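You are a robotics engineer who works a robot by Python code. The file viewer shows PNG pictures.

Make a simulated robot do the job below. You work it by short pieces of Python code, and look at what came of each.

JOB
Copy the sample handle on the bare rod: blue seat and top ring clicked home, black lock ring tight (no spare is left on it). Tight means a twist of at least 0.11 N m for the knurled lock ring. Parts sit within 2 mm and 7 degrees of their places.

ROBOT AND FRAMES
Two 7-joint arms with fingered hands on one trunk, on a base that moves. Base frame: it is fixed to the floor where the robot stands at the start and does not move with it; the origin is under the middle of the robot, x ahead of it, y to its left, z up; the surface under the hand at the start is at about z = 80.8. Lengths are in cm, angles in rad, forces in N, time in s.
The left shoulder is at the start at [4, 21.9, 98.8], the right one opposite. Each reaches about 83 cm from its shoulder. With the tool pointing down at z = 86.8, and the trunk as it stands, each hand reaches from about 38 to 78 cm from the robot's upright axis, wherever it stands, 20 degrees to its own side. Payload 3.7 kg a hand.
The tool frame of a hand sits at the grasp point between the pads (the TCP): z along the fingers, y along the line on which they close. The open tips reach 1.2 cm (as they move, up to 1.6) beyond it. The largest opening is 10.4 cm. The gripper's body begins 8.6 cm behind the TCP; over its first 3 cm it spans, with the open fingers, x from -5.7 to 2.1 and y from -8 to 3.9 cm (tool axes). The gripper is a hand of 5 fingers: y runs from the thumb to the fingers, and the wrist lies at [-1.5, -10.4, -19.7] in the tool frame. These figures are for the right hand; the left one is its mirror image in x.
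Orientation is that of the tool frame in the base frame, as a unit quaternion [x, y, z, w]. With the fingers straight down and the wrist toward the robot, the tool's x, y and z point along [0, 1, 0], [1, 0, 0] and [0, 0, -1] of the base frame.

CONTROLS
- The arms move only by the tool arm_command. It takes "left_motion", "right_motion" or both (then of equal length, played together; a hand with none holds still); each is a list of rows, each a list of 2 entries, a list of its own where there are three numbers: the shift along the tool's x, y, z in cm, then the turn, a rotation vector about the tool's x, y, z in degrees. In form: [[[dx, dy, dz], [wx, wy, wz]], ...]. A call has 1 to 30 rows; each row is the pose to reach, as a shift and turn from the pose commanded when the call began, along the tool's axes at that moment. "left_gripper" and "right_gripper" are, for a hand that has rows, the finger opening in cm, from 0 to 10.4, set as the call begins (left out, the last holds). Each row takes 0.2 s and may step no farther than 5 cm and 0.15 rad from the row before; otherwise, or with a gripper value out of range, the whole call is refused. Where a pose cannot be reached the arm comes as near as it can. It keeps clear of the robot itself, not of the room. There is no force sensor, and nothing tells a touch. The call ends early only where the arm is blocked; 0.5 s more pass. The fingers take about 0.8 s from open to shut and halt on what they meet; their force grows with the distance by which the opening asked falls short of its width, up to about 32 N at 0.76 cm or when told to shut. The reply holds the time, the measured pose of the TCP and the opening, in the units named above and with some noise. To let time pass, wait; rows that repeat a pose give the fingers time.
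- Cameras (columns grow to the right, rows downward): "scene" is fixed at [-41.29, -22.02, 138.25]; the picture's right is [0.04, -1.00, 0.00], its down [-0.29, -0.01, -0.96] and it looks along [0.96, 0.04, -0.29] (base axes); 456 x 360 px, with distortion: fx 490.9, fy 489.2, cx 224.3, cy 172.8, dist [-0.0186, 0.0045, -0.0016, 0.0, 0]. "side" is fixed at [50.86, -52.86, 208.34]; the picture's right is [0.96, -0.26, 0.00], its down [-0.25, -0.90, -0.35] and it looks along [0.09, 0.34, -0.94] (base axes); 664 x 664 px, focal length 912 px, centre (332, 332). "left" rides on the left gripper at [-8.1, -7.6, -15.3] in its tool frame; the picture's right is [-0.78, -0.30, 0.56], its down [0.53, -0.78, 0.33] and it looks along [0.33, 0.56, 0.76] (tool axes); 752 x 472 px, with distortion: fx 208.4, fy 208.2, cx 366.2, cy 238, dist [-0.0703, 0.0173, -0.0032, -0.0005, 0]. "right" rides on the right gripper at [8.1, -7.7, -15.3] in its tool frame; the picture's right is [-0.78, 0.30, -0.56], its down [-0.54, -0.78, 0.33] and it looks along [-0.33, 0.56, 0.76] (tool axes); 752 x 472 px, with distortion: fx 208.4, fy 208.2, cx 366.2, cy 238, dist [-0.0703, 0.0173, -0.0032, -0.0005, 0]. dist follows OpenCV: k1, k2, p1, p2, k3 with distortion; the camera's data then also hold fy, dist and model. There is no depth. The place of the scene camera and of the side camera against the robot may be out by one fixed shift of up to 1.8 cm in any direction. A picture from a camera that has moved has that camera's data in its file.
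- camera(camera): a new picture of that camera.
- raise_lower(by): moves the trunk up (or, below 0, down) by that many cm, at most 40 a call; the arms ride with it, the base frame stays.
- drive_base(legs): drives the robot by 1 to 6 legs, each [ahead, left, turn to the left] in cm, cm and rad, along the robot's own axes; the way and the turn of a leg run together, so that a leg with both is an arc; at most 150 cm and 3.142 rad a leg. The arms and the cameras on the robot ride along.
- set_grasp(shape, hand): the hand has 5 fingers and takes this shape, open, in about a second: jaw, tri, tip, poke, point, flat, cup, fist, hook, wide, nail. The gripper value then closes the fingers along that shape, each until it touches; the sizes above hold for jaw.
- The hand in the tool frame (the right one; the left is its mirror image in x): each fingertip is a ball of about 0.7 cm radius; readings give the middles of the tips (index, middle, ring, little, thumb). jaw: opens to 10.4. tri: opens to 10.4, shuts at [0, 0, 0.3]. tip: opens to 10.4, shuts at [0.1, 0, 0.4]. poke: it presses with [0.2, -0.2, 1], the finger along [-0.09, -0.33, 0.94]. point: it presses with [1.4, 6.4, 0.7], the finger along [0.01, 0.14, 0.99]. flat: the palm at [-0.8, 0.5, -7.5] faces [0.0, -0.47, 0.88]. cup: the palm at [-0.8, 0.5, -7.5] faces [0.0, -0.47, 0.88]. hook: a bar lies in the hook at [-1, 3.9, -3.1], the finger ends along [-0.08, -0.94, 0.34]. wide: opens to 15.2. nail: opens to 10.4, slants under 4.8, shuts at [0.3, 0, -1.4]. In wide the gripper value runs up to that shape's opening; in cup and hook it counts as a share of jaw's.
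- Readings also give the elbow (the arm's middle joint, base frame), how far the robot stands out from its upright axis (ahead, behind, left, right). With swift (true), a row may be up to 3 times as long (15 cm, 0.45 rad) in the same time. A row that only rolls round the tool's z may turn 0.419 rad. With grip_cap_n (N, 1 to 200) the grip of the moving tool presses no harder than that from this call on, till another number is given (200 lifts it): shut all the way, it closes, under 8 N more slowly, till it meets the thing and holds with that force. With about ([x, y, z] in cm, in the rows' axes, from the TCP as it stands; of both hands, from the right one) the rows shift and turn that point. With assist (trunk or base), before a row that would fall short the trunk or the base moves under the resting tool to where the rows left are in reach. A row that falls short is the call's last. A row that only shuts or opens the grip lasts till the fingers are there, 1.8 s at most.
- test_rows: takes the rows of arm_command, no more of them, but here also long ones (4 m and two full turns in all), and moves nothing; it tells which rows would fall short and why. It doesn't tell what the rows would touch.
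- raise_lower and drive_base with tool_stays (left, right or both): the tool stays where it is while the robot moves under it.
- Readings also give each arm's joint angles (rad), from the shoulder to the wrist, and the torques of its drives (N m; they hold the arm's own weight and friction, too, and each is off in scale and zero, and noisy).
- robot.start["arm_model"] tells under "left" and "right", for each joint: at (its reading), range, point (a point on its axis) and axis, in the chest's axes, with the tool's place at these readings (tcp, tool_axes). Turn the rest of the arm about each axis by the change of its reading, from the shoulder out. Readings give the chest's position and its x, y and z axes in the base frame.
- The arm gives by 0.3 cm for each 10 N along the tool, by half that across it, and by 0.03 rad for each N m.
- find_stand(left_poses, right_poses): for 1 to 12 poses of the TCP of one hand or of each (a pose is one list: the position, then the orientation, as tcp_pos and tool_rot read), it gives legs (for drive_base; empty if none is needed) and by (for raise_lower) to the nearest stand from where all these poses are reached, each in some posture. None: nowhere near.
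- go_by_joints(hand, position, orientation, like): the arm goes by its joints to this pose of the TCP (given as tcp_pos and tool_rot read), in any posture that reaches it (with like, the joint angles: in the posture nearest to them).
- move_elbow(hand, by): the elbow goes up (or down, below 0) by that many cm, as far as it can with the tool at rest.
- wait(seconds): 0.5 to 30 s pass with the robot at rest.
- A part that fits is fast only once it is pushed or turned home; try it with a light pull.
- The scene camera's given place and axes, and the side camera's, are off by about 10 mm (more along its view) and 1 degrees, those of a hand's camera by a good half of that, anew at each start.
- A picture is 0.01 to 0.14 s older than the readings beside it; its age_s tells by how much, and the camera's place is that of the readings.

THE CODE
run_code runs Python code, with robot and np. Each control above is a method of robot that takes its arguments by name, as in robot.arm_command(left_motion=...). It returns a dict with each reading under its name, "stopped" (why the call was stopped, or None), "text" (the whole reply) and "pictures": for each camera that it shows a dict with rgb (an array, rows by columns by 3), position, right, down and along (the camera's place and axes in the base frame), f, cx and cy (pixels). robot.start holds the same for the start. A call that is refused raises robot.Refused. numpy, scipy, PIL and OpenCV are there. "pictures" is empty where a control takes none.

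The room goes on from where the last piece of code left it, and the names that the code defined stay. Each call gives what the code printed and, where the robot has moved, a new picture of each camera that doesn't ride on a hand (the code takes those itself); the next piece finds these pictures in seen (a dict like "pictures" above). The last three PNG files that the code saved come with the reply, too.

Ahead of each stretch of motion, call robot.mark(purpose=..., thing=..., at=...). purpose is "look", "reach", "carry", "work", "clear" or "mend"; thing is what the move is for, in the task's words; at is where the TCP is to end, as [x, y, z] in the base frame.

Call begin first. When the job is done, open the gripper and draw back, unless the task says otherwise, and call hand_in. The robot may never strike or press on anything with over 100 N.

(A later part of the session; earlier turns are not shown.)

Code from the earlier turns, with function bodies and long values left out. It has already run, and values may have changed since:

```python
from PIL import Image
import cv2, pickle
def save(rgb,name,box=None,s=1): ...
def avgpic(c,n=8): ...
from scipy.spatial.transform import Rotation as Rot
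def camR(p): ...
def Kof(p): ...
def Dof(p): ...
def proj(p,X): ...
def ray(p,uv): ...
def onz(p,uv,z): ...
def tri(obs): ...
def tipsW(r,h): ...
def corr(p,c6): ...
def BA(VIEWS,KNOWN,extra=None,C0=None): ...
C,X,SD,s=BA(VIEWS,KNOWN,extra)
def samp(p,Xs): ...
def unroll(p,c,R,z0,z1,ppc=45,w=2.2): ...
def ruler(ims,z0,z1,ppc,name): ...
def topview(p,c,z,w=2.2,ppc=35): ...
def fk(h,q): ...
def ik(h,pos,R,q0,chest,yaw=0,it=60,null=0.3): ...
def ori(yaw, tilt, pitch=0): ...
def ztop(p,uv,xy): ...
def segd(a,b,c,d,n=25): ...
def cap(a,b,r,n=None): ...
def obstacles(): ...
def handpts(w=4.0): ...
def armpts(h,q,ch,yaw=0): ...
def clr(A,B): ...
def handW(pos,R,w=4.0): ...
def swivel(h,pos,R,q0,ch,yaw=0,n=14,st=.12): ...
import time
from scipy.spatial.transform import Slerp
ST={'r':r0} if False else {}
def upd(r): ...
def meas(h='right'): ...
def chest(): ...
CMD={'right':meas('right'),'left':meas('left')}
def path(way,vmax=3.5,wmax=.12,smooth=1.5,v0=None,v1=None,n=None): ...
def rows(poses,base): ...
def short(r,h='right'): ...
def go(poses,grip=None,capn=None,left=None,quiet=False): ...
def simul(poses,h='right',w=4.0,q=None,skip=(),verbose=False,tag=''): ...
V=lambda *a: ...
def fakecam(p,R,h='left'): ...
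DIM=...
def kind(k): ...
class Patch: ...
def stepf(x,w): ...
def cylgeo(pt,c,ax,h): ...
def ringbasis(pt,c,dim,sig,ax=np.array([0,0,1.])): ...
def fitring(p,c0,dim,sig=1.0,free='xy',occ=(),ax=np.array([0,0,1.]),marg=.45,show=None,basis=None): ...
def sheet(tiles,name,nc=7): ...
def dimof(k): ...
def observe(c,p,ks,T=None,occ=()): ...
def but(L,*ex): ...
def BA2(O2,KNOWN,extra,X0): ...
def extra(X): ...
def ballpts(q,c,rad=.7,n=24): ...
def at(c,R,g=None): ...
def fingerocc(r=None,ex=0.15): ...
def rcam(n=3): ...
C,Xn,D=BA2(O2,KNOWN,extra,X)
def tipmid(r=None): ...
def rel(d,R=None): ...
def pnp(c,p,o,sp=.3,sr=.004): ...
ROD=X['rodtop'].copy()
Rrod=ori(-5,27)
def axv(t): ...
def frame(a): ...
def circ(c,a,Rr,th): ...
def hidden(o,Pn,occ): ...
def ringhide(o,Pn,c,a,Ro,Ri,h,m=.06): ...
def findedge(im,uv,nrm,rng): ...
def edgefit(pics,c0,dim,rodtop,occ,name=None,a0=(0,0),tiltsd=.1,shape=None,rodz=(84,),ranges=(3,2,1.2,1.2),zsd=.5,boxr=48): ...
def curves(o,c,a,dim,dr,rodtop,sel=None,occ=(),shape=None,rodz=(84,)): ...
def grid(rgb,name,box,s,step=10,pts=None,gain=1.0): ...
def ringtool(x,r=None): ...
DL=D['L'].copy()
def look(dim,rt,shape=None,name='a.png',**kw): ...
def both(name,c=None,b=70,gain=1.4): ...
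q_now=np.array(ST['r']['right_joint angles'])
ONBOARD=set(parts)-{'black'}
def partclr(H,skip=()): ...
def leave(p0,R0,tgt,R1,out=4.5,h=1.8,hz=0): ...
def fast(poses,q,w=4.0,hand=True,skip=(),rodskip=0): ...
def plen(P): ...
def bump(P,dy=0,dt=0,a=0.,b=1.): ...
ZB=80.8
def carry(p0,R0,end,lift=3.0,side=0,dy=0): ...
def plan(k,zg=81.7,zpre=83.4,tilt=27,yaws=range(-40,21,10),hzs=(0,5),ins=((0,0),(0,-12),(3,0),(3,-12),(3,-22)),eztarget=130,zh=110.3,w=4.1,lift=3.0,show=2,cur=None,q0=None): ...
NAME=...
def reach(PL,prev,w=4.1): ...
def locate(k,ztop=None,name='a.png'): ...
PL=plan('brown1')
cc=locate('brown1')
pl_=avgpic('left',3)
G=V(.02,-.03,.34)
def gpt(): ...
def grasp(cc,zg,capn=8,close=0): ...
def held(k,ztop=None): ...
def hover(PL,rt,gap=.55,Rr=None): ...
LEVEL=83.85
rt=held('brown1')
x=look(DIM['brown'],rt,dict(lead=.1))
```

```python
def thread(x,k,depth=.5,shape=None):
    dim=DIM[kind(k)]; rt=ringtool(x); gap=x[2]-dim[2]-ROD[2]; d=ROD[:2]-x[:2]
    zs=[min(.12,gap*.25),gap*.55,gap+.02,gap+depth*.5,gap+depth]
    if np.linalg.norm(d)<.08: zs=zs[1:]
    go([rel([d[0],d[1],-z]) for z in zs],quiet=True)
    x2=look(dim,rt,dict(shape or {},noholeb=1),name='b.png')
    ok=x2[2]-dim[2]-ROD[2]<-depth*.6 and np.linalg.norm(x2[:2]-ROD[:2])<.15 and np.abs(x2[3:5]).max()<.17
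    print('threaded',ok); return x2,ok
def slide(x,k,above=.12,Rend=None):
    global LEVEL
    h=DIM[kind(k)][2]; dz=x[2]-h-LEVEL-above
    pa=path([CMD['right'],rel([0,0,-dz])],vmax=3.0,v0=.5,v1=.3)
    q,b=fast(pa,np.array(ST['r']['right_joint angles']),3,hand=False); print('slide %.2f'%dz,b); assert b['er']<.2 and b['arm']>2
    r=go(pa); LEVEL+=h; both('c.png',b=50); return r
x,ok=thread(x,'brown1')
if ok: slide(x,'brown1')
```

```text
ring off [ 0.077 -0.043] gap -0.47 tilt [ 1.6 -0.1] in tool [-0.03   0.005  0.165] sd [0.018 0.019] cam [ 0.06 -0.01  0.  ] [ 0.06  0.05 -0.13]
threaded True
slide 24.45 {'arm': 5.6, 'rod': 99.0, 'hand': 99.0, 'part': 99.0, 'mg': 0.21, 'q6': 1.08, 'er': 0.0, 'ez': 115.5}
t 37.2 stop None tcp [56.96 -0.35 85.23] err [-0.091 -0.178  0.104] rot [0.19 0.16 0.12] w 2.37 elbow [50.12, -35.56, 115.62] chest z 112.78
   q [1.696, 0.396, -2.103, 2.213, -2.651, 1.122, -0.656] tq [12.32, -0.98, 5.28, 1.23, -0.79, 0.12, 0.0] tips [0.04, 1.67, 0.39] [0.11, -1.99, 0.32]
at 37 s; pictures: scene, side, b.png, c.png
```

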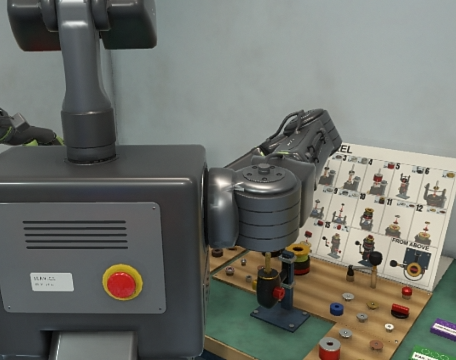

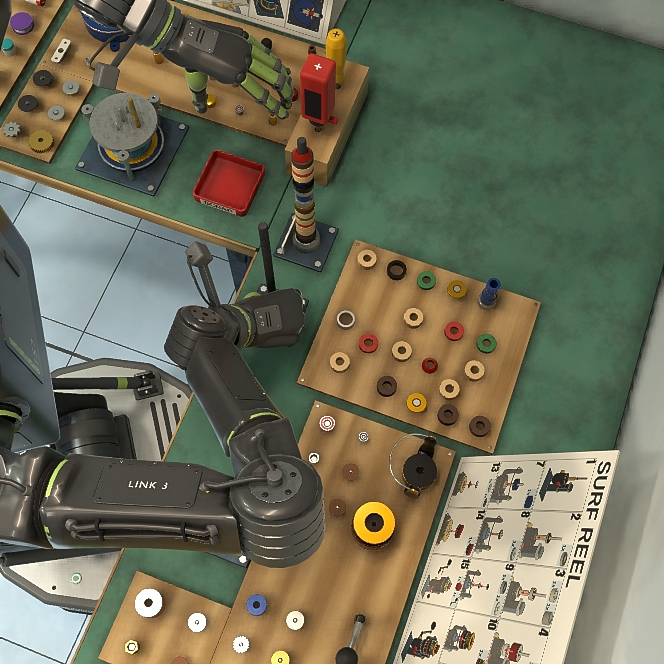

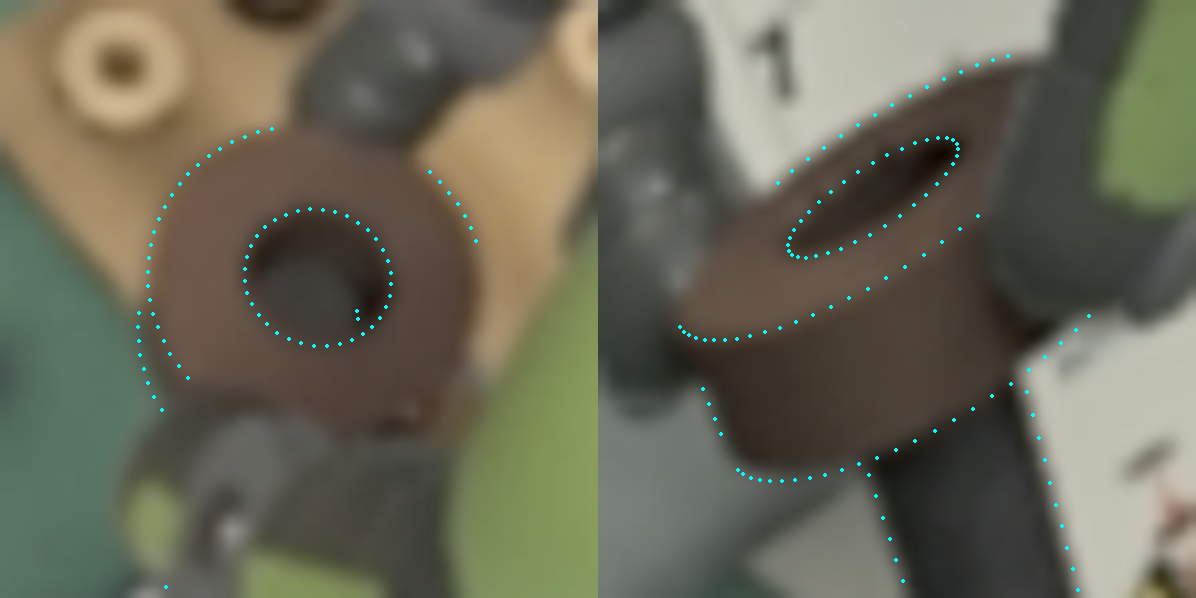

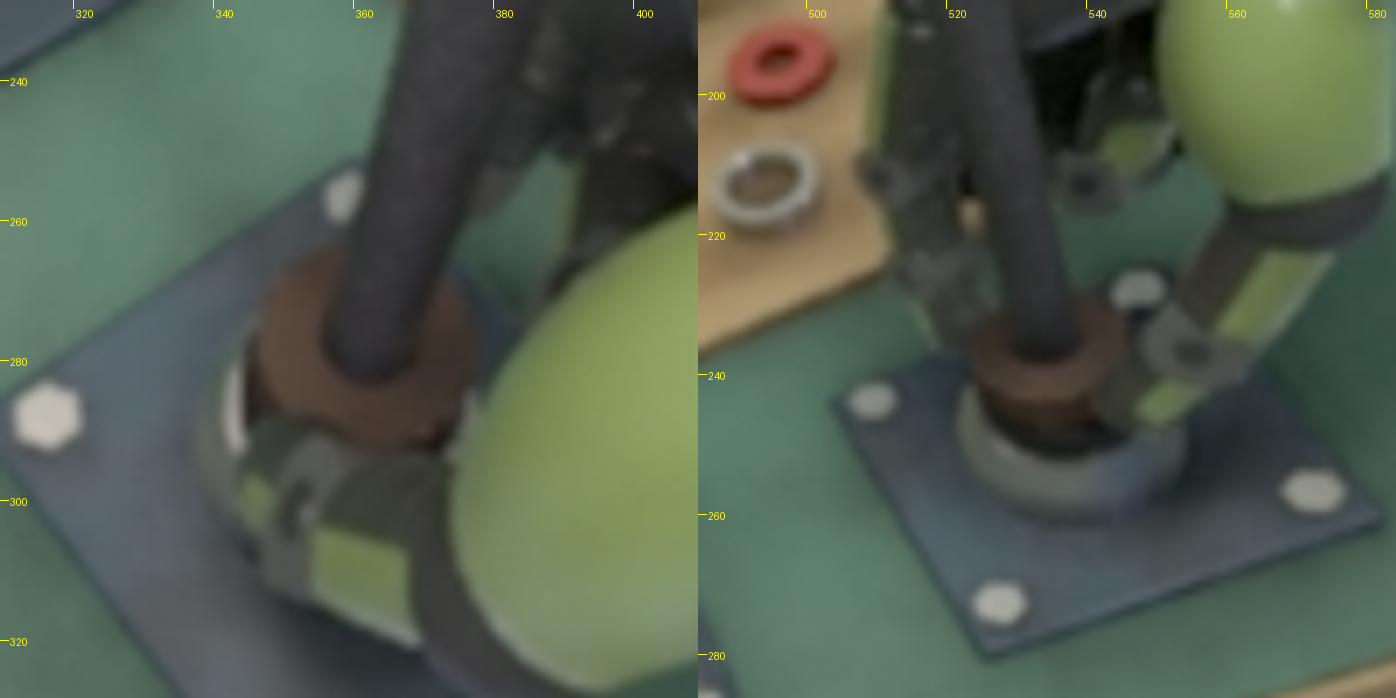

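```python
def fetch(k,zg=81.72,w=3.7,capn=7,**kw):
    PL=plan(k,zg=zg,w=w,**kw); reach(PL,None,w)
    cc=locate(k,name=None); assert np.linalg.norm(cc[:2]-X[k][:2])<.35
    r=grasp(cc,zg,capn); t=np.array(r['right_fingertips']); assert 3.2<np.linalg.norm(t[0]-t[4])<4.7
    rt=held(k); assert np.abs(rt[:2]).max()<.5
    hover(PL,rt); x=look(DIM[kind(k)],rt,dict(lead=.1)); return PL,x
PL,x=fetch('corkE')
```

```text
corkE cost 25.9 yaw -30 hz 0 side 0 dy 0 {'arm': 4.0, 'rod': 2.7, 'hand': 7.9, 'part': 1.96, 'mg': 0.19, 'q6': 1.05, 'er': 0.0, 'ez': 113.5} {'arm': 4.3, 'rod': 3.5, 'hand': 8.0, 'part': 2.29, 'mg': 0.23, 'q6': 1.13, 'er': 0.0, 'ez': 130.5}
corkE cost 27.3 yaw -20 hz 0 side 0 dy -12 {'arm': 4.1, 'rod': 3.3, 'hand': 7.0, 'part': 1.53, 'mg': 0.15, 'q6': 1.01, 'er': 0.0, 'ez': 114.1} {'arm': 4.3, 'rod': 3.5, 'hand': 7.1, 'part': 1.96, 'mg': 0.18, 'q6': 1.04, 'er': 0.0, 'ez': 131.0}
t 40.3 stop None tcp [ 64.   -10.72  83.88] err [-0.139 -0.094  0.186] rot [-0.    0.02  0.09] w 3.7 elbow [48.46, -40.32, 114.9] chest z 112.53
   q [1.689, 0.555, -2.15, 2.131, -2.609, 1.23, -0.508] tq [13.05, -0.41, 5.08, 1.52, -0.8, 0.2, -0.03] tips [-0.01, 2.6, 0.46] [0.03, -2.56, 0.24]
ring [ 64.098 -10.38   82.13 ] vs map [-0.101  0.083] vs tips [-0.003  0.205] rms 4.7
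grasp z 81.80 -> 81.73 w 2.37 tip gap 4.11 [0.04 1.98 0.48] [ 0.01 -2.13  0.33]
held in tool [ 0.127  0.092 -0.059]
{'arm': 4.4, 'rod': 3.3, 'hand': 8.1, 'part': 2.08, 'mg': 0.23, 'q6': 1.13, 'er': 0.0, 'ez': 130.5}
t 45.0 stop None tcp [ 56.81  -0.21 110.73] err [-0.083 -0.032  0.192] rot [ 0.12  0.16 -0.21] w 2.13 elbow [43.11, -38.75, 130.42] chest z 112.56
   q [2.251, 0.515, -1.712, 2.15, -1.717, 1.143, -1.121] tq [10.6, -1.33, 4.8, -3.1, -0.81, -0.36, -0.01] tips [-0.01, 1.67, 0.4] [0.01, -2.13, 0.33]
ring off [-0.121  0.025] gap 1.09 tilt [-1.4 -1.6] in tool [ 0.307 -0.065 -0.49 ] sd [0.017 0.02 ] cam [0.06 0.01 0.01] [-0.08 -0.26 -0.18]
at 45 s; pictures: scene, side, a.png
```

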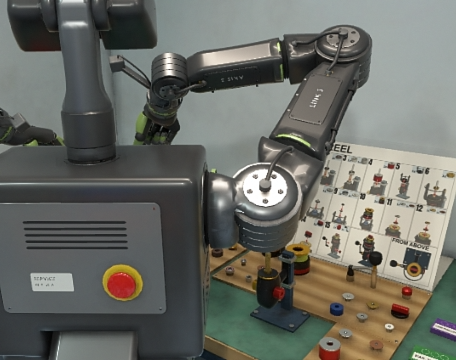

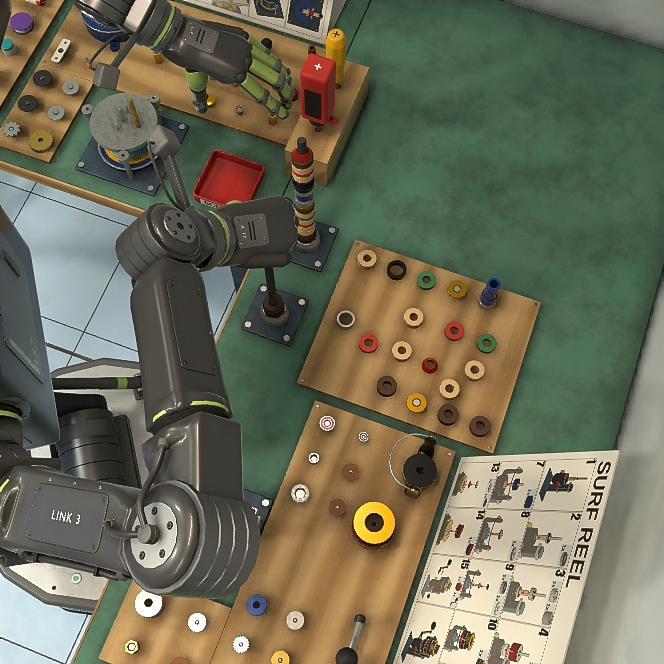

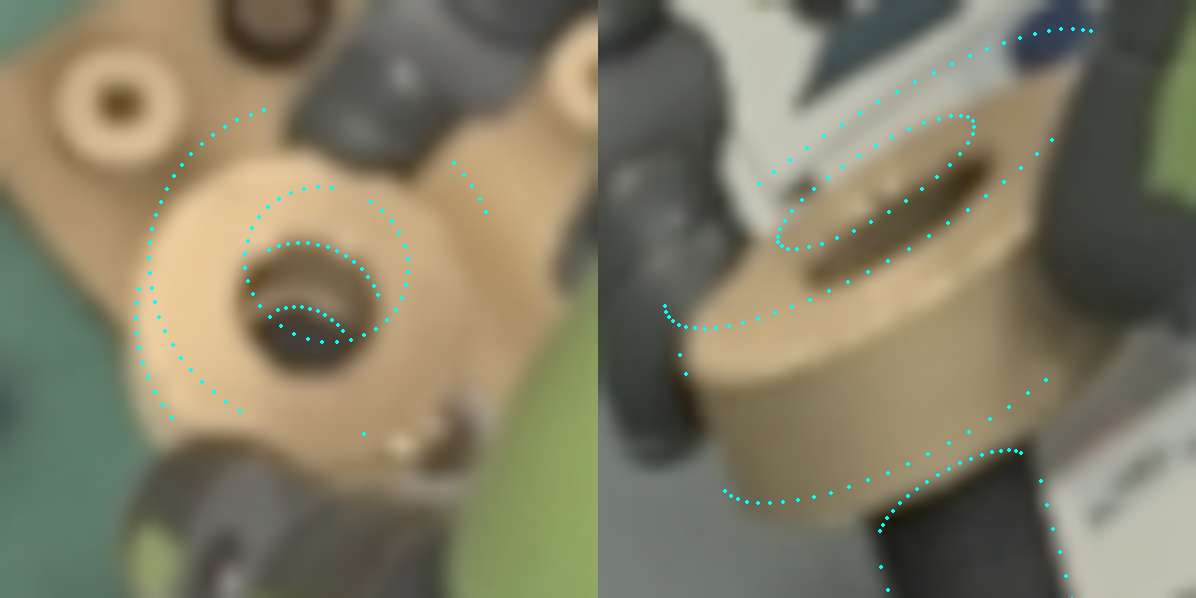

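```python
def look(dim,rt,shape=None,name='a.png',init=True,ranges=(2,1.4,1.1,1.0),**kw):
    p,R=meas(); pr=avgpic('right',3); pl=avgpic('left',3); qr,ql=corr(pr,C['right']),corr(pl,C['left']+DL); c0=p+R@rt
    if init:
        c1=fitring(qr,c0,dim,.7,'xy',occ=fingerocc(),marg=.2)[0]; c1=fitring(qr,c1,dim,.7,'xy',occ=fingerocc(),marg=.2)[0]
        if np.linalg.norm(c1-c0)<.5: c0=c1
    x,sd=edgefit([qr,ql],c0,dim,ROD,fingerocc(ex=.08),name,shape=shape,boxr=40,ranges=ranges,**kw)
    print('ring off',np.round(x[:2]-ROD[:2],3),'(init',np.round(c0-x[:3],2),') gap %.2f'%(x[2]-dim[2]-ROD[2]),'tilt',np.round(np.degrees(x[3:5]),1),'in tool',ringtool(x),'cam',np.round(x[5:8],2),np.round(x[14:17],2))
    ST['pics']=(pr,pl)
    return x
rt=V(.1,.05,0)
x=look(DIM['cork'],rt,dict(lead=.1))
```

```text
ring off [-0.439  0.105] (init [ 0.1   0.01 -0.05] ) gap 0.61 tilt [2.7 3. ] in tool [ 0.133 -0.388 -0.039] cam [ 0.01  0.07 -0.03] [ 0.08 -0.05 -0.05]
at 45 s; pictures: a.png
```

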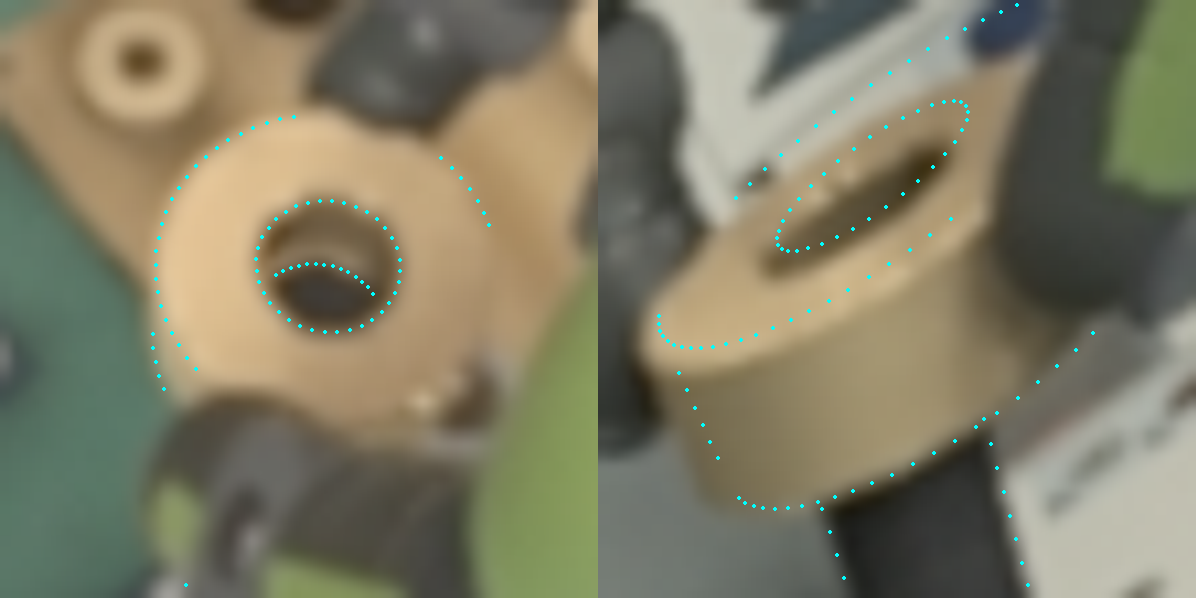

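```python
def coarse(qr,ql,c0,dim,occ,shape,dzs=np.arange(-.8,.81,.07),tys=np.radians([-12,-8,-4,0,4,8,12]),txs=np.radians([-5,0,5]),dhs=(-.12,0)):
    im=np.asarray(ql['rgb'],float); im=cv2.GaussianBlur(im,(0,0),.5)
    gx=cv2.Sobel(im,cv2.CV_64F,1,0,ksize=3)/8; gy=cv2.Sobel(im,cv2.CV_64F,0,1,ksize=3)/8
    d=c0-qr['position']; d/=-d[2]; o=ql['position']; _,sel=curves(o,c0,V(0,0,1),dim,(0,0,0),None,None,occ,shape); best=[]
    for dz in dzs:
      for ty in tys:
        for tx in txs:
          for dh in dhs:
            c=c0-d*dz; dm=(dim[0],dim[1],dim[2]+dh*dim[2]/1.3); cv,_=curves(o,c,axv((tx,ty)),dm,(0,0,0),None,sel,(),shape)
            A=proj(ql,np.concatenate([v[0] for v in cv.values()])); B=proj(ql,np.concatenate([v[1] for v in cv.values()])); t=B-A; t/=np.linalg.norm(t,axis=1,keepdims=True)
            mx=A[:,:1].astype(np.float32); my=A[:,1:].astype(np.float32)
            GX=cv2.remap(gx,mx,my,cv2.INTER_LINEAR)[:,0]; GY=cv2.remap(gy,mx,my,cv2.INTER_LINEAR)[:,0]
            gn=np.linalg.norm(-t[:,1:]*GX+t[:,:1]*GY,axis=1); gt=np.linalg.norm(t[:,:1]*GX+t[:,1:]*GY,axis=1)
            best.append((np.sqrt(np.clip(gn-gt,0,25)).mean()-.3*dz**2-1.5*(tx*tx+ty*ty),c,(tx,ty),dm))
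    best.sort(key=lambda t:-t[0]); return best[0]
def look(dim,rt,shape=None,name='a.png',init=True,ranges=(1.6,1.2,1.0),**kw):
    p,R=meas(); pr=avgpic('right',3); pl=avgpic('left',3); qr,ql=corr(pr,C['right']),corr(pl,C['left']+DL+V(.065,-.02,-.07,-.001,.002,-.002)); c0=p+R@rt; a0=(0,0)
    if init:
        c1=fitring(qr,c0,dim,.7,'xy',occ=fingerocc(),marg=.2)[0]; c1=fitring(qr,c1,dim,.7,'xy',occ=fingerocc(),marg=.2)[0]
        if np.linalg.norm(c1-c0)<.6: c0=c1
    sc,c0,a0,dm=coarse(qr,ql,c0,dim,fingerocc(ex=.08),shape)
    x,sd=edgefit([qr,ql],c0,dm,ROD,fingerocc(ex=.08),name,a0=np.array(a0),shape=shape,boxr=40,ranges=ranges,**kw)
    print('ring off',np.round(x[:2]-ROD[:2],3),'(init',np.round(c0-x[:3],2),'sc %.2f h %.2f) gap %.2f'%(sc,dm[2],x[2]-dim[2]-ROD[2]),'tilt',np.round(np.degrees(x[3:5]),1),'in tool',ringtool(x),'cam',np.round(x[5:8],2),np.round(x[14:17],2))
    ST['pics']=(pr,pl)
    return x
t0=time.time(); x=look(DIM['cork'],rt,dict(lead=.1)); print(time.time()-t0)
```

```text
ring off [-0.222  0.066] (init [-0.04  0.04  0.03] sc 4.29 h 1.21) gap 0.36 tilt [0.5 0.4] in tool [ 0.003 -0.168  0.173] cam [ 0.06 -0.01 -0.03] [-0.    0.03 -0.04]
14.233798742294312
at 45 s; pictures: a.png
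```

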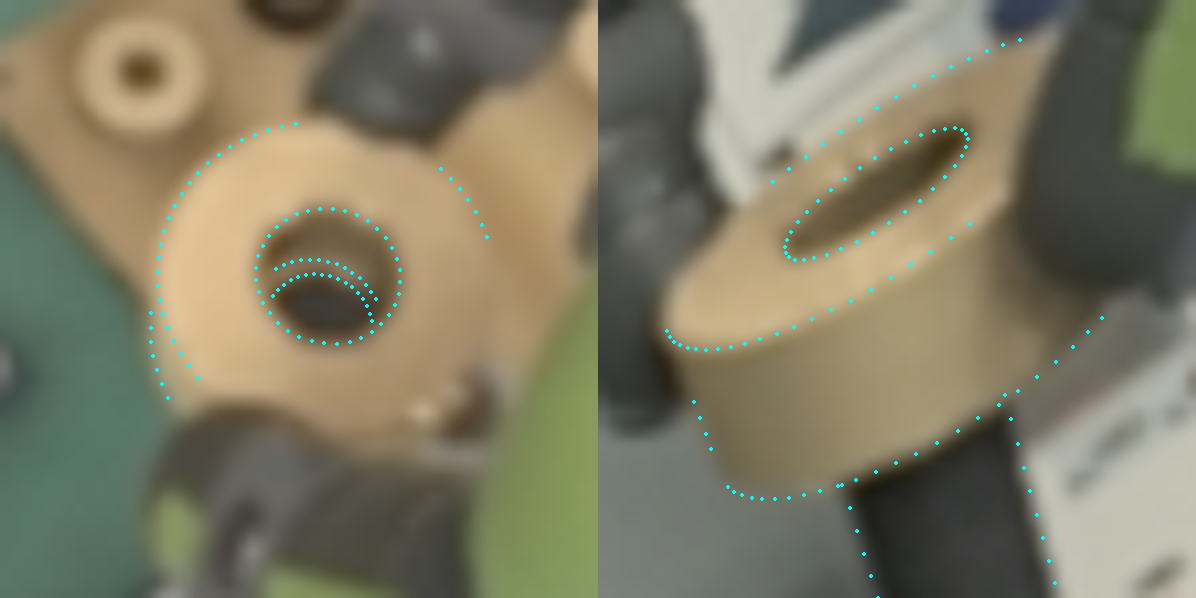

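```python
DIM['cork']=(1.45,.63,1.27); DIM['brown']=(1.45,.63,1.25)
coarse.__defaults__=(np.arange(-.7,.71,.07),np.radians([-12,-8,-4,0,4,8,12]),np.radians([-5,0,5]),(0,))
x,ok=thread(x,'corkE')
if ok: slide(x,'corkE')
```

```text
ring off [0.095 0.022] (init [-0.11  0.06  0.15] sc 4.15 h 1.27) gap -0.55 tilt [0.7 3.2] in tool [-0.003 -0.01   0.184] cam [ 0.06 -0.03 -0.01] [ 0.02  0.07 -0.04]
threaded True
slide 23.15 {'arm': 6.0, 'rod': 99.0, 'hand': 99.0, 'part': 99.0, 'mg': 0.24, 'q6': 1.1, 'er': 0.0, 'ez': 116.1}
t 48.9 stop None tcp [56.96 -0.42 86.55] err [-0.155 -0.176  0.076] rot [ 0.12  0.16 -0.21] w 2.13 elbow [50.35, -35.98, 116.15] chest z 112.59
   q [1.724, 0.41, -2.072, 2.231, -2.599, 1.127, -0.682] tq [12.53, -0.73, 4.97, 1.08, -0.84, 0.11, -0.01] tips [-0.01, 1.67, 0.4] [0.11, -2.11, 0.33]
at 49 s; pictures: scene, side, b.png, c.png
```

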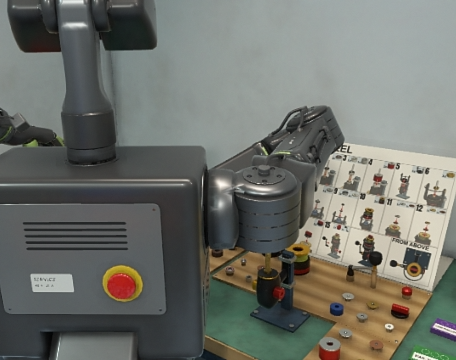

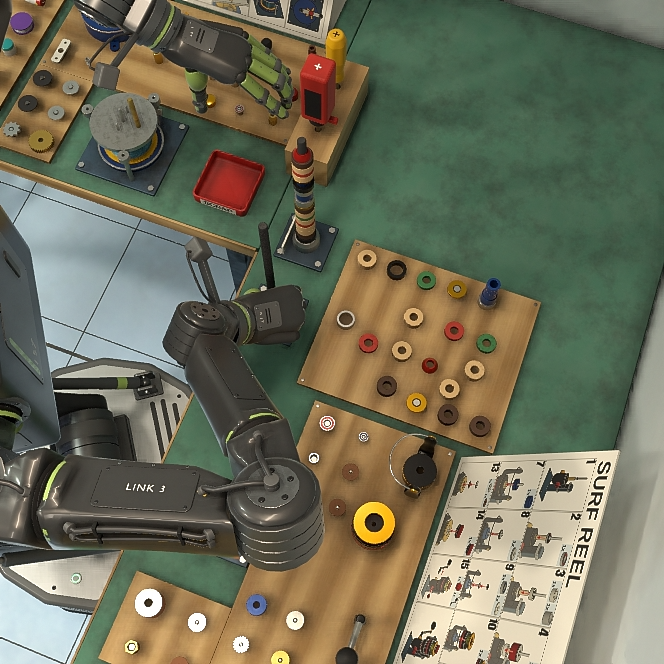

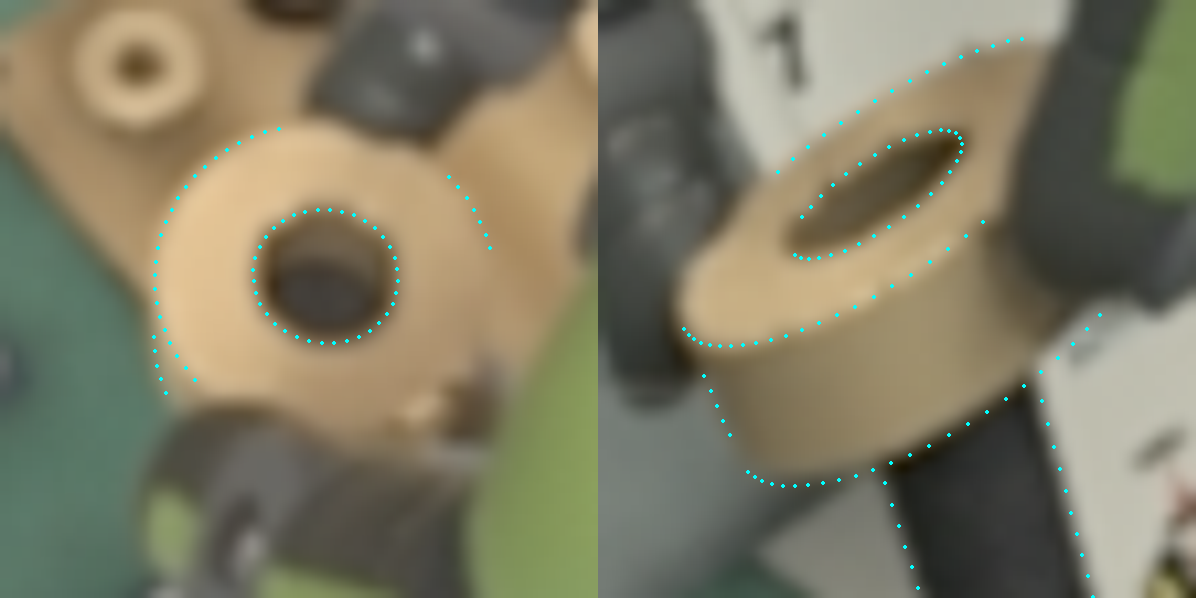

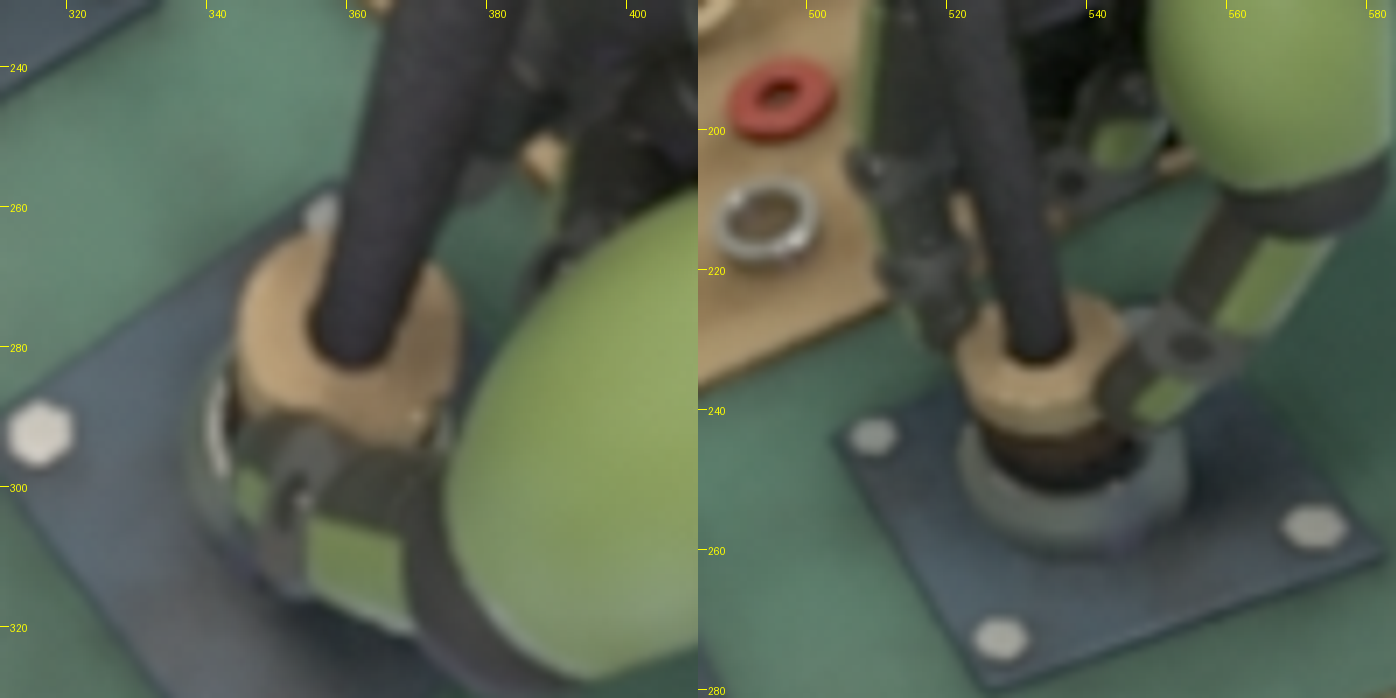

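```python
def thread(x,k,depth=.5,shape=None):
    dim=DIM[kind(k)]; rt=ringtool(x); gap=x[2]-dim[2]-ROD[2]; d=ROD[:2]-x[:2]-[.05,0]
    zs=[min(.12,gap*.25),gap*.55,gap+.02,gap+depth*.5,gap+depth]
    if np.linalg.norm(d)<.08: zs=zs[1:]
    go([rel([d[0],d[1],-z]) for z in zs],quiet=True)
    x2=look(dim,rt,dict(shape or {},noholeb=1),name='b.png',init=False)
    ok=x2[2]-dim[2]-ROD[2]<-depth*.6 and np.linalg.norm(x2[:2]-ROD[:2])<.17 and np.abs(x2[3:5]).max()<.17
    print('threaded',ok); return x2,ok
PL,x=fetch('corkC')
```

```text
corkC cost 36.1 yaw -10 hz 5 side 3 dy -22 {'arm': 5.0, 'rod': 2.7, 'hand': 4.9, 'part': 0.6, 'mg': 0.24, 'q6': 0.6, 'er': 0.0, 'ez': 114.4} {'arm': 8.6, 'rod': 3.8, 'hand': 5.4, 'part': 1.13, 'mg': 0.37, 'q6': 0.6, 'er': 0.0, 'ez': 131.6}
corkC cost 36.3 yaw -10 hz 0 side 3 dy -22 {'arm': 4.7, 'rod': 3.0, 'hand': 4.9, 'part': 0.6, 'mg': 0.24, 'q6': 0.58, 'er': 0.0, 'ez': 114.8} {'arm': 8.8, 'rod': 3.8, 'hand': 5.4, 'part': 1.13, 'mg': 0.34, 'q6': 0.59, 'er': 0.0, 'ez': 132.3}
t 52.5 stop None tcp [ 73.25 -11.33  83.79] err [-0.269 -0.054  0.096] rot [ 0.04  0.16 -0.06] w 3.63 elbow [47.57, -41.87, 114.79] chest z 112.7
   q [1.686, 0.609, -2.126, 1.735, -2.447, 0.642, -1.089] tq [15.5, -1.0, 5.84, 0.71, -0.55, -0.18, 0.01] tips [-0.03, 2.61, 0.49] [0.09, -2.74, 0.36]
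ring [ 73.541 -11.057  82.07 ] vs map [0.022 0.044] vs tips [0.317 0.045] rms 5.2
grasp z 81.72 -> 81.73 w 2.46 tip gap 4.00 [0.08 1.94 0.36] [ 0.14 -2.06  0.3 ]
held in tool [ 0.081 -0.039 -0.015]
{'arm': 8.3, 'rod': 3.7, 'hand': 5.5, 'part': 1.08, 'mg': 0.38, 'q6': 0.62, 'er': 0.0, 'ez': 130.3}
t 57.7 stop None tcp [ 56.75  -0.31 110.76] err [-0.275 -0.142  0.222] rot [-0.22  0.04 -0.33] w 2.27 elbow [42.83, -38.95, 130.64] chest z 112.67
   q [2.253, 0.515, -1.716, 2.149, -1.719, 1.141, -1.122] tq [10.35, -1.56, 4.52, -3.03, -0.85, -0.38, -0.02] tips [-0.01, 1.78, 0.43] [0.06, -2.05, 0.35]
ring off [-0.051 -0.026] (init [0.06 0.09 0.05] sc 3.82 h 1.27) gap 0.39 tilt [0.5 0.2] in tool [0.005 0.061 0.237] cam [ 0.1   0.1  -0.05] [-0.01  0.06 -0.06]
at 58 s; pictures: scene, side, a.png
```

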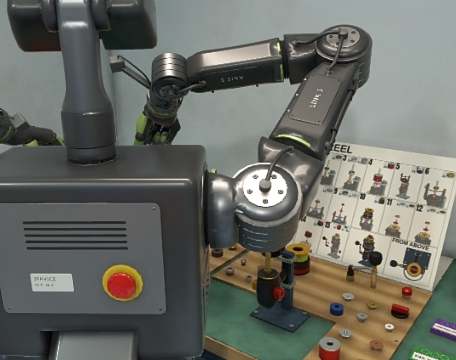

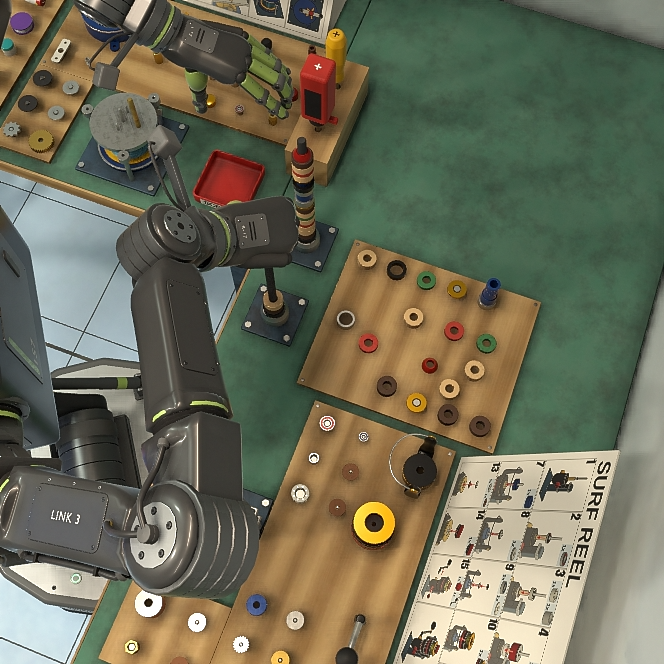

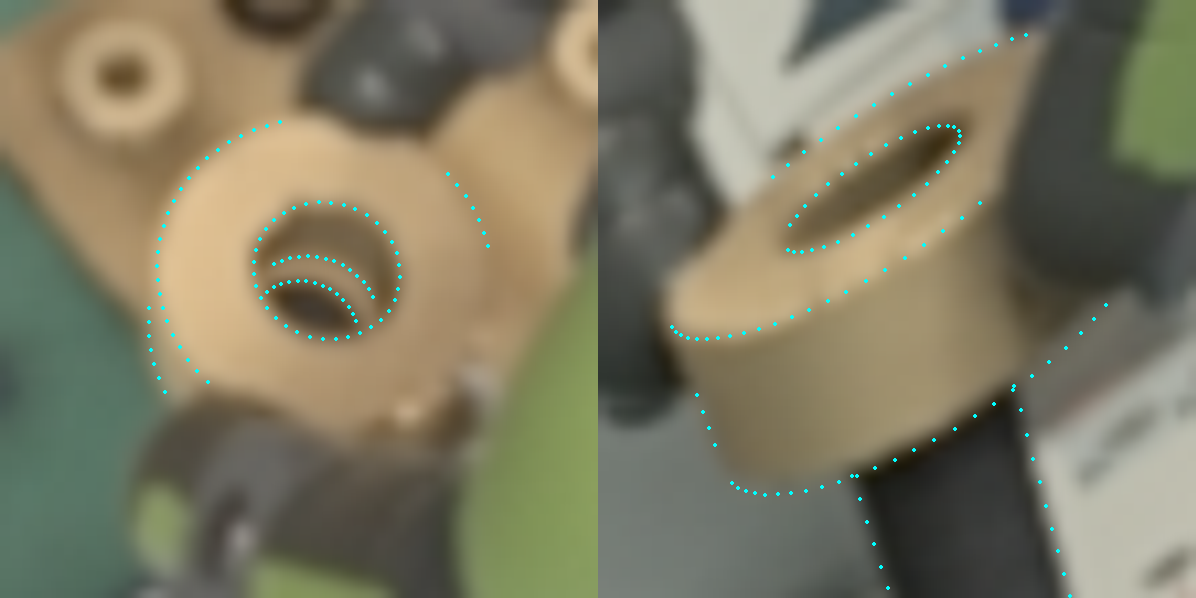

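```python
DIM['cork']=(1.45,.63,1.24)
x,ok=thread(x,'corkC')
assert ok
slide(x,'corkC')
PL=plan('red2',zg=81.55,zpre=83.0,w=3.7); reach(PL,None,3.7)
cc=locate('red2',ztop=81.45)
pl_=avgpic('left',3); grid(pl_['rgb'],'b.png',(430,160,590,290),7,gain=1.4)
print(LEVEL)
```

```text
ring off [-0.073  0.246] (init [ 0.13 -0.04 -0.04] sc 4.13 h 1.24) gap -0.27 tilt [1.6 2.2] in tool [ 0.135 -0.164  0.027] cam [-0.06  0.05  0.01] [-0.03  0.03 -0.08]
threaded False
Traceback (most recent call last):
  File "code46", line 4, in <module>
    assert ok
           ^^
AssertionError
at 59 s; pictures: scene, side, b.png
```

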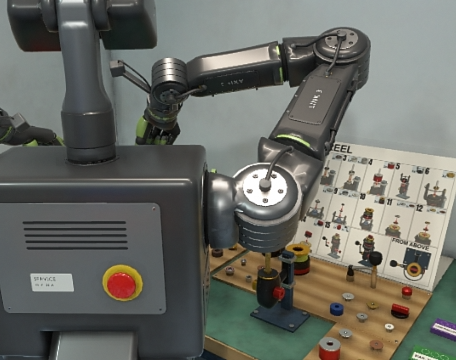

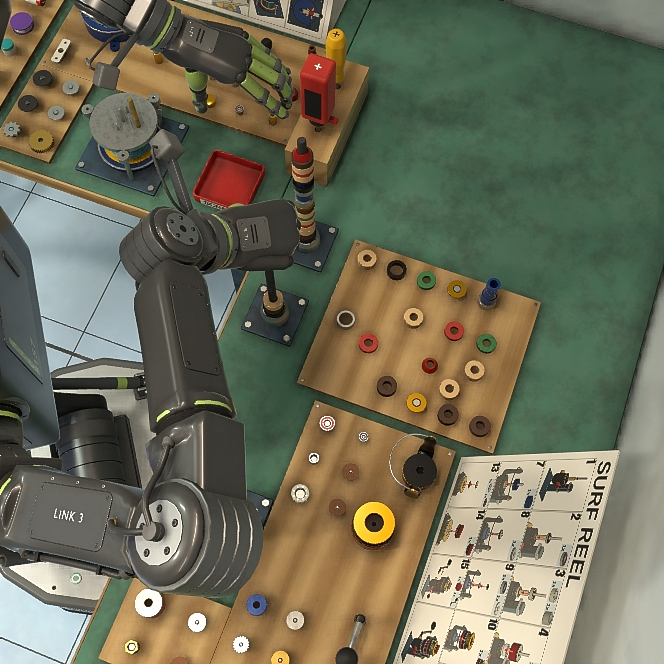

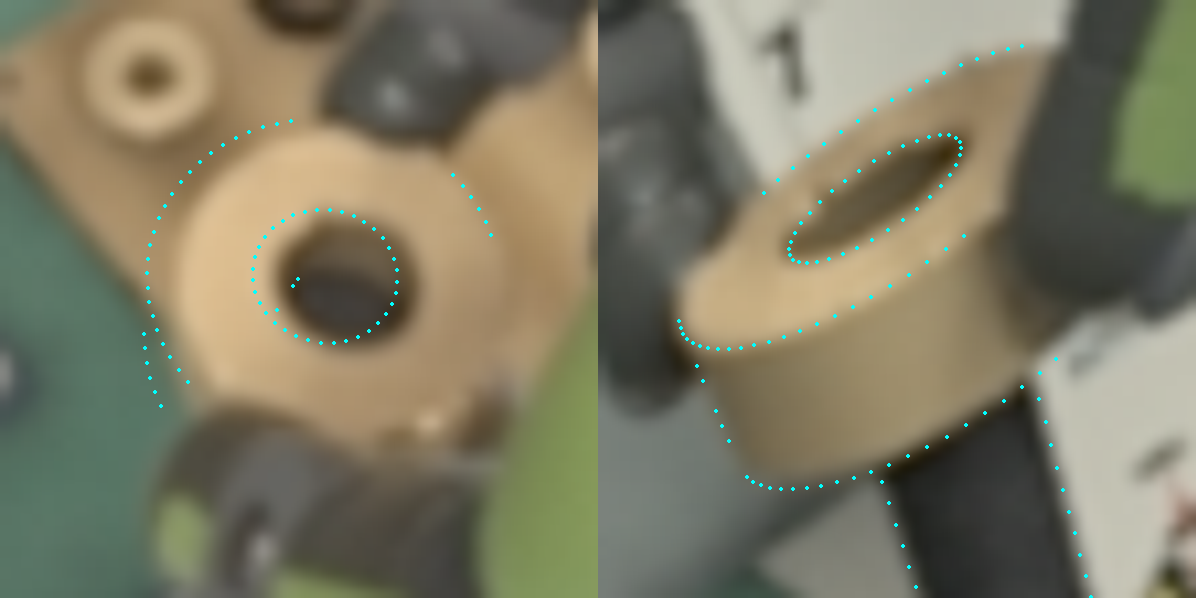

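```python
def thread(x,k,depth=.5,shape=None):
    dim=DIM[kind(k)]; rt=ringtool(x); gap=x[2]-dim[2]-ROD[2]; d=ROD[:2]-x[:2]-[.05,0]
    zs=[min(.12,gap*.25),gap*.55,gap+.02,gap+depth*.5,gap+depth]
    if np.linalg.norm(d)<.08: zs=zs[1:]
    go([rel([d[0],d[1],-z]) for z in zs],quiet=True)
    return check(rt,k,depth,shape)
def check(rt,k,depth=.5,shape=None):
    dim=DIM[kind(k)]; x2=look(dim,rt,dict(shape or {},noholeb=1),name='b.png')
    ok=x2[2]-dim[2]-ROD[2]<-depth*.55 and np.linalg.norm(x2[:2]-ROD[:2])<.2 and np.abs(x2[3:5]).max()<.17
    print('threaded',ok); return x2,ok
x,ok=check(V(0,.05,.2),'corkC')
assert ok
slide(x,'corkC')
PL=plan('red2',zg=81.55,zpre=83.0,w=3.7); reach(PL,None,3.7)
cc=locate('red2',ztop=81.45)
pl_=avgpic('left',3); grid(pl_['rgb'],'b.png',(430,160,590,290),7,gain=1.4)
print(LEVEL)
```

```text
ring off [0.102 0.032] (init [-0.04 -0.06  0.05] sc 4.33 h 1.24) gap -0.47 tilt [2.  2.2] in tool [-0.132  0.03   0.116] cam [-0.03 -0.02 -0.01] [ 0.01  0.08 -0.06]
threaded True
slide 21.96 {'arm': 6.7, 'rod': 99.0, 'hand': 99.0, 'part': 99.0, 'mg': 0.25, 'q6': 1.09, 'er': 0.0, 'ez': 117.2}
t 61.3 stop None tcp [56.93 -0.28 87.92] err [-0.096 -0.137  0.261] rot [ 0.12  0.16 -0.21] w 2.27 elbow [49.96, -36.2, 116.99] chest z 112.48
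   q [1.761, 0.407, -2.056, 2.244, -2.555, 1.134, -0.689] tq [12.4, -0.58, 5.11, 0.73, -0.7, 0.04, -0.04] tips [0.02, 1.81, 0.37] [0.07, -2.0, 0.32]
red2 cost 31.1 yaw -30 hz 0 side 0 dy 0 {'arm': 5.3, 'rod': 1.6, 'hand': 7.6, 'part': 0.73, 'mg': 0.23, 'q6': 1.06, 'er': 0.0, 'ez': 113.2} {'arm': 6.9, 'rod': 3.0, 'hand': 7.7, 'part': 1.28, 'mg': 0.31, 'q6': 1.13, 'er': 0.0, 'ez': 129.9}
red2 cost 32.0 yaw -30 hz 0 side 3 dy 0 {'arm': 5.3, 'rod': 1.6, 'hand': 7.6, 'part': 0.73, 'mg': 0.23, 'q6': 1.06, 'er': 0.0, 'ez': 113.2} {'arm': 6.9, 'rod': 3.7, 'hand': 7.7, 'part': 1.26, 'mg': 0.31, 'q6': 1.13, 'er': 0.0, 'ez': 130.5}
t 64.4 stop None tcp [68.97 -8.79 83.43] err [-0.099 -0.084  0.136] rot [0.1  0.07 0.12] w 3.67 elbow [49.41, -37.93, 114.25] chest z 112.76
   q [1.656, 0.478, -2.101, 1.922, -2.548, 1.134, -0.599] tq [13.82, -0.27, 5.17, 0.89, -0.8, 0.14, -0.07] tips [0.03, 2.64, 0.4] [0.03, -2.63, 0.31]
ring [69.134 -8.616 81.45 ] vs map [ 0.006 -0.074] vs tips [0.067 0.013] rms 4.4
87.57999999999998
at 64 s; pictures: scene, side, c.png, a.png, b.png
```

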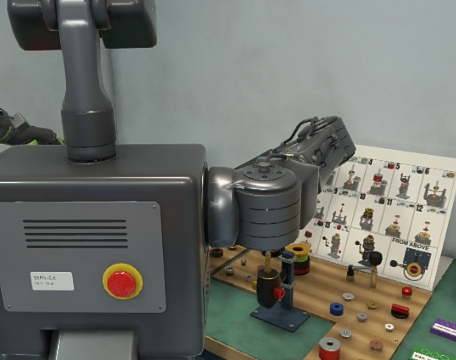

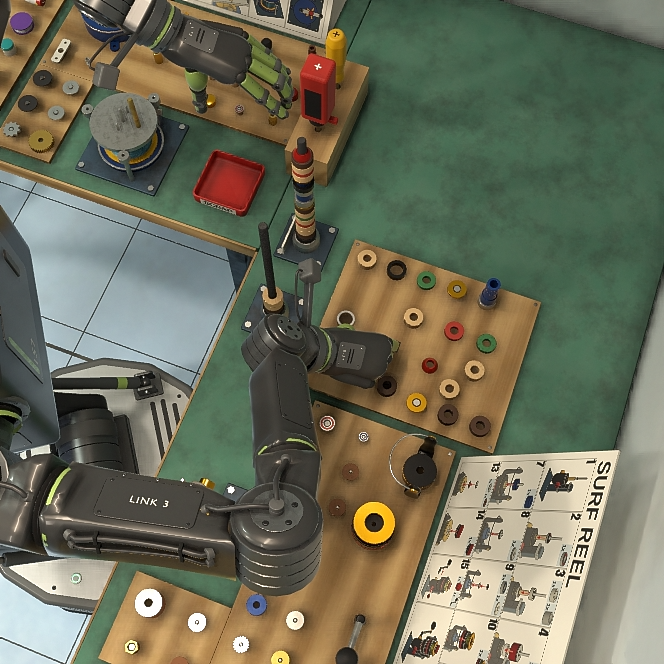

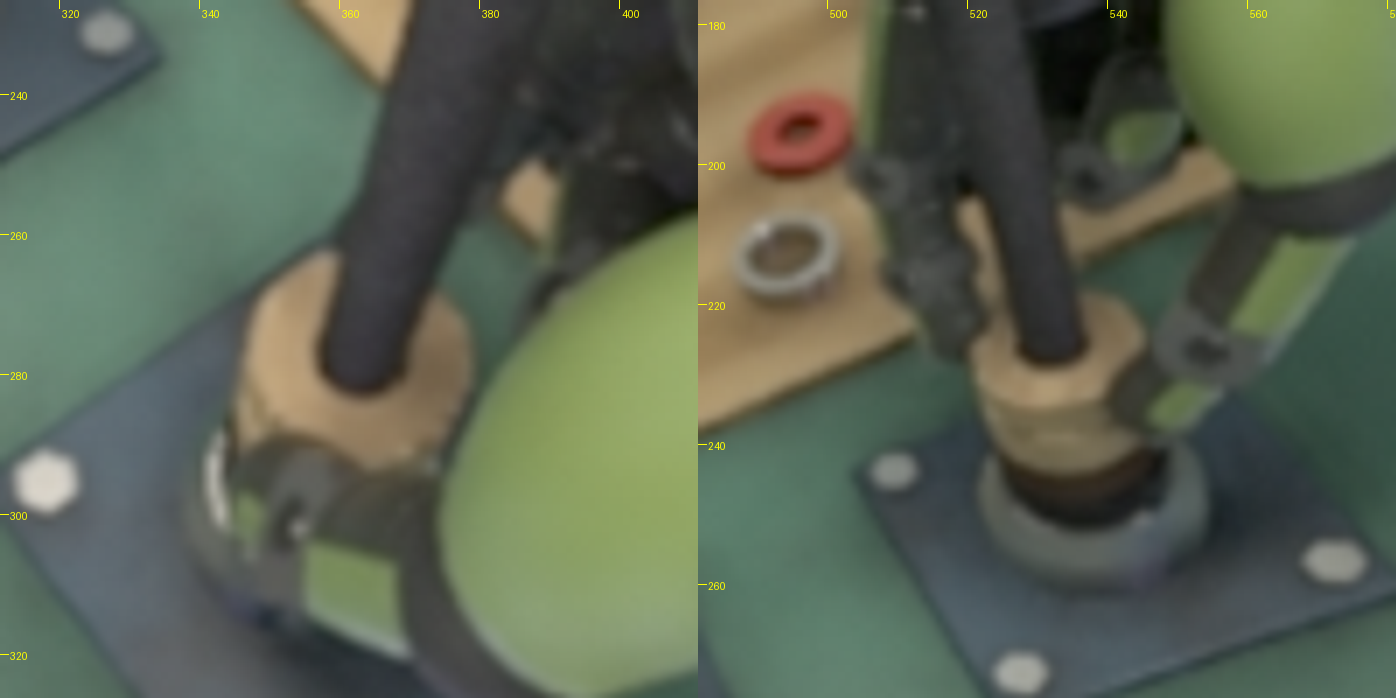

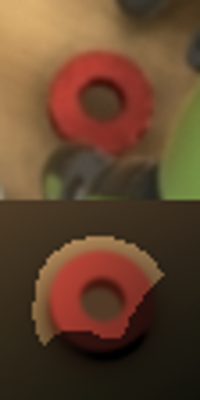

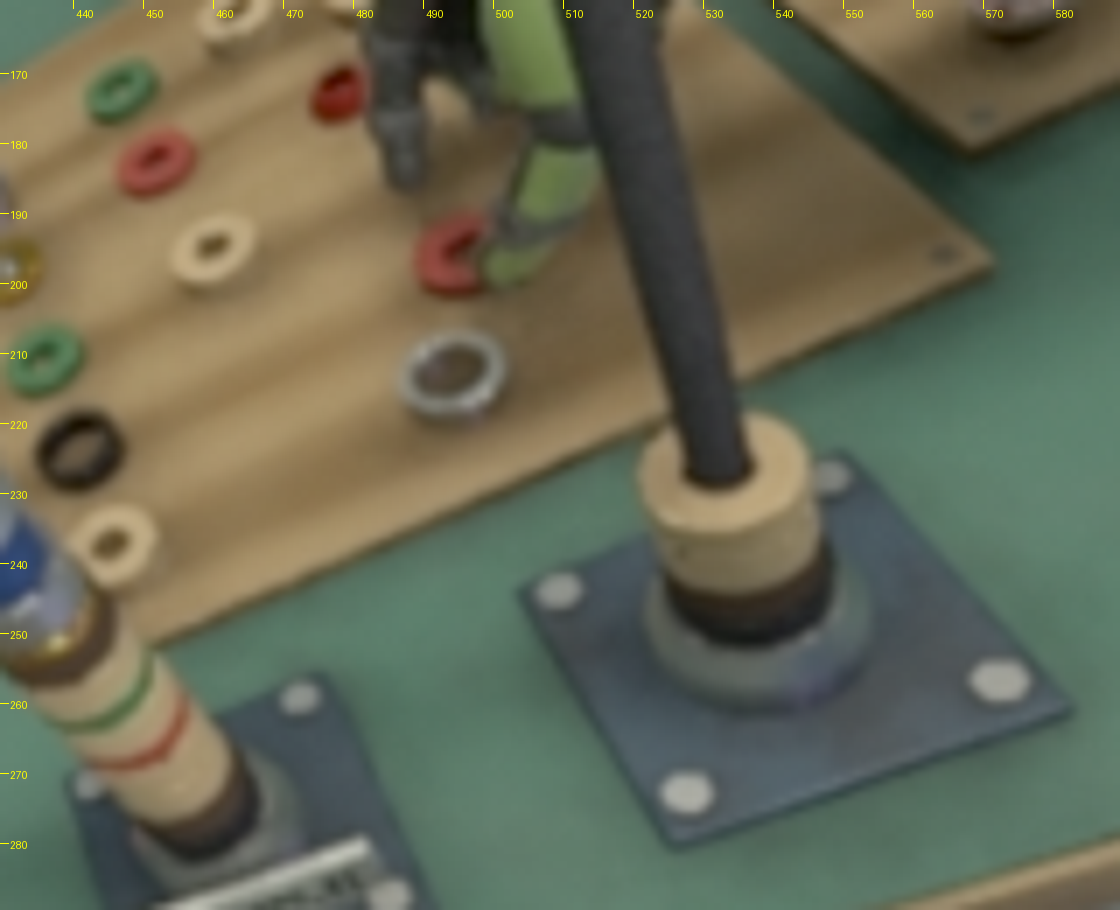

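```python
d=V(cc[0],cc[1],81.42)-gpt()
r=go([rel(d*[1,1,.45]),rel(d*[1,1,.85]),rel(d)]); print(gpt(),r['chest axes'][2])
r=go([CMD['right']],grip=0,capn=6); print(gpt())
rt=held('red2',81.45)
both('a.png',b=35)
```

```text
t 65.5 stop None tcp [68.97 -8.79 82.  ] err [-0.204 -0.093  0.422] rot [0.14 0.23 0.15] w 3.73 elbow [49.65, -37.82, 113.34] chest z 112.76
   q [1.621, 0.471, -2.108, 1.895, -2.581, 1.121, -0.588] tq [11.9, -0.31, 3.99, 0.82, -0.35, -0.03, -0.15] tips [0.03, 2.64, 0.4] [0.12, -2.63, 0.33]
[69.029 -8.625 81.706] [0.0008, 0.0009, 1.0]
t 66.2 stop None tcp [69.19 -8.83 82.14] err [ 0.016 -0.133  0.562] rot [ 0.03 -0.25  0.1 ] w 2.1 elbow [49.65, -37.82, 113.34] chest z 112.76
   q [1.621, 0.471, -2.108, 1.897, -2.588, 1.124, -0.585] tq [9.9, -2.16, 3.44, 1.5, 0.24, -0.26, -0.13] tips [0.02, 2.07, 0.51] [0.08, -2.07, 0.41]
[69.251 -8.666 81.846]
held in tool [0.023 0.062 0.787]
at 66 s; pictures: scene, side, a.png
```

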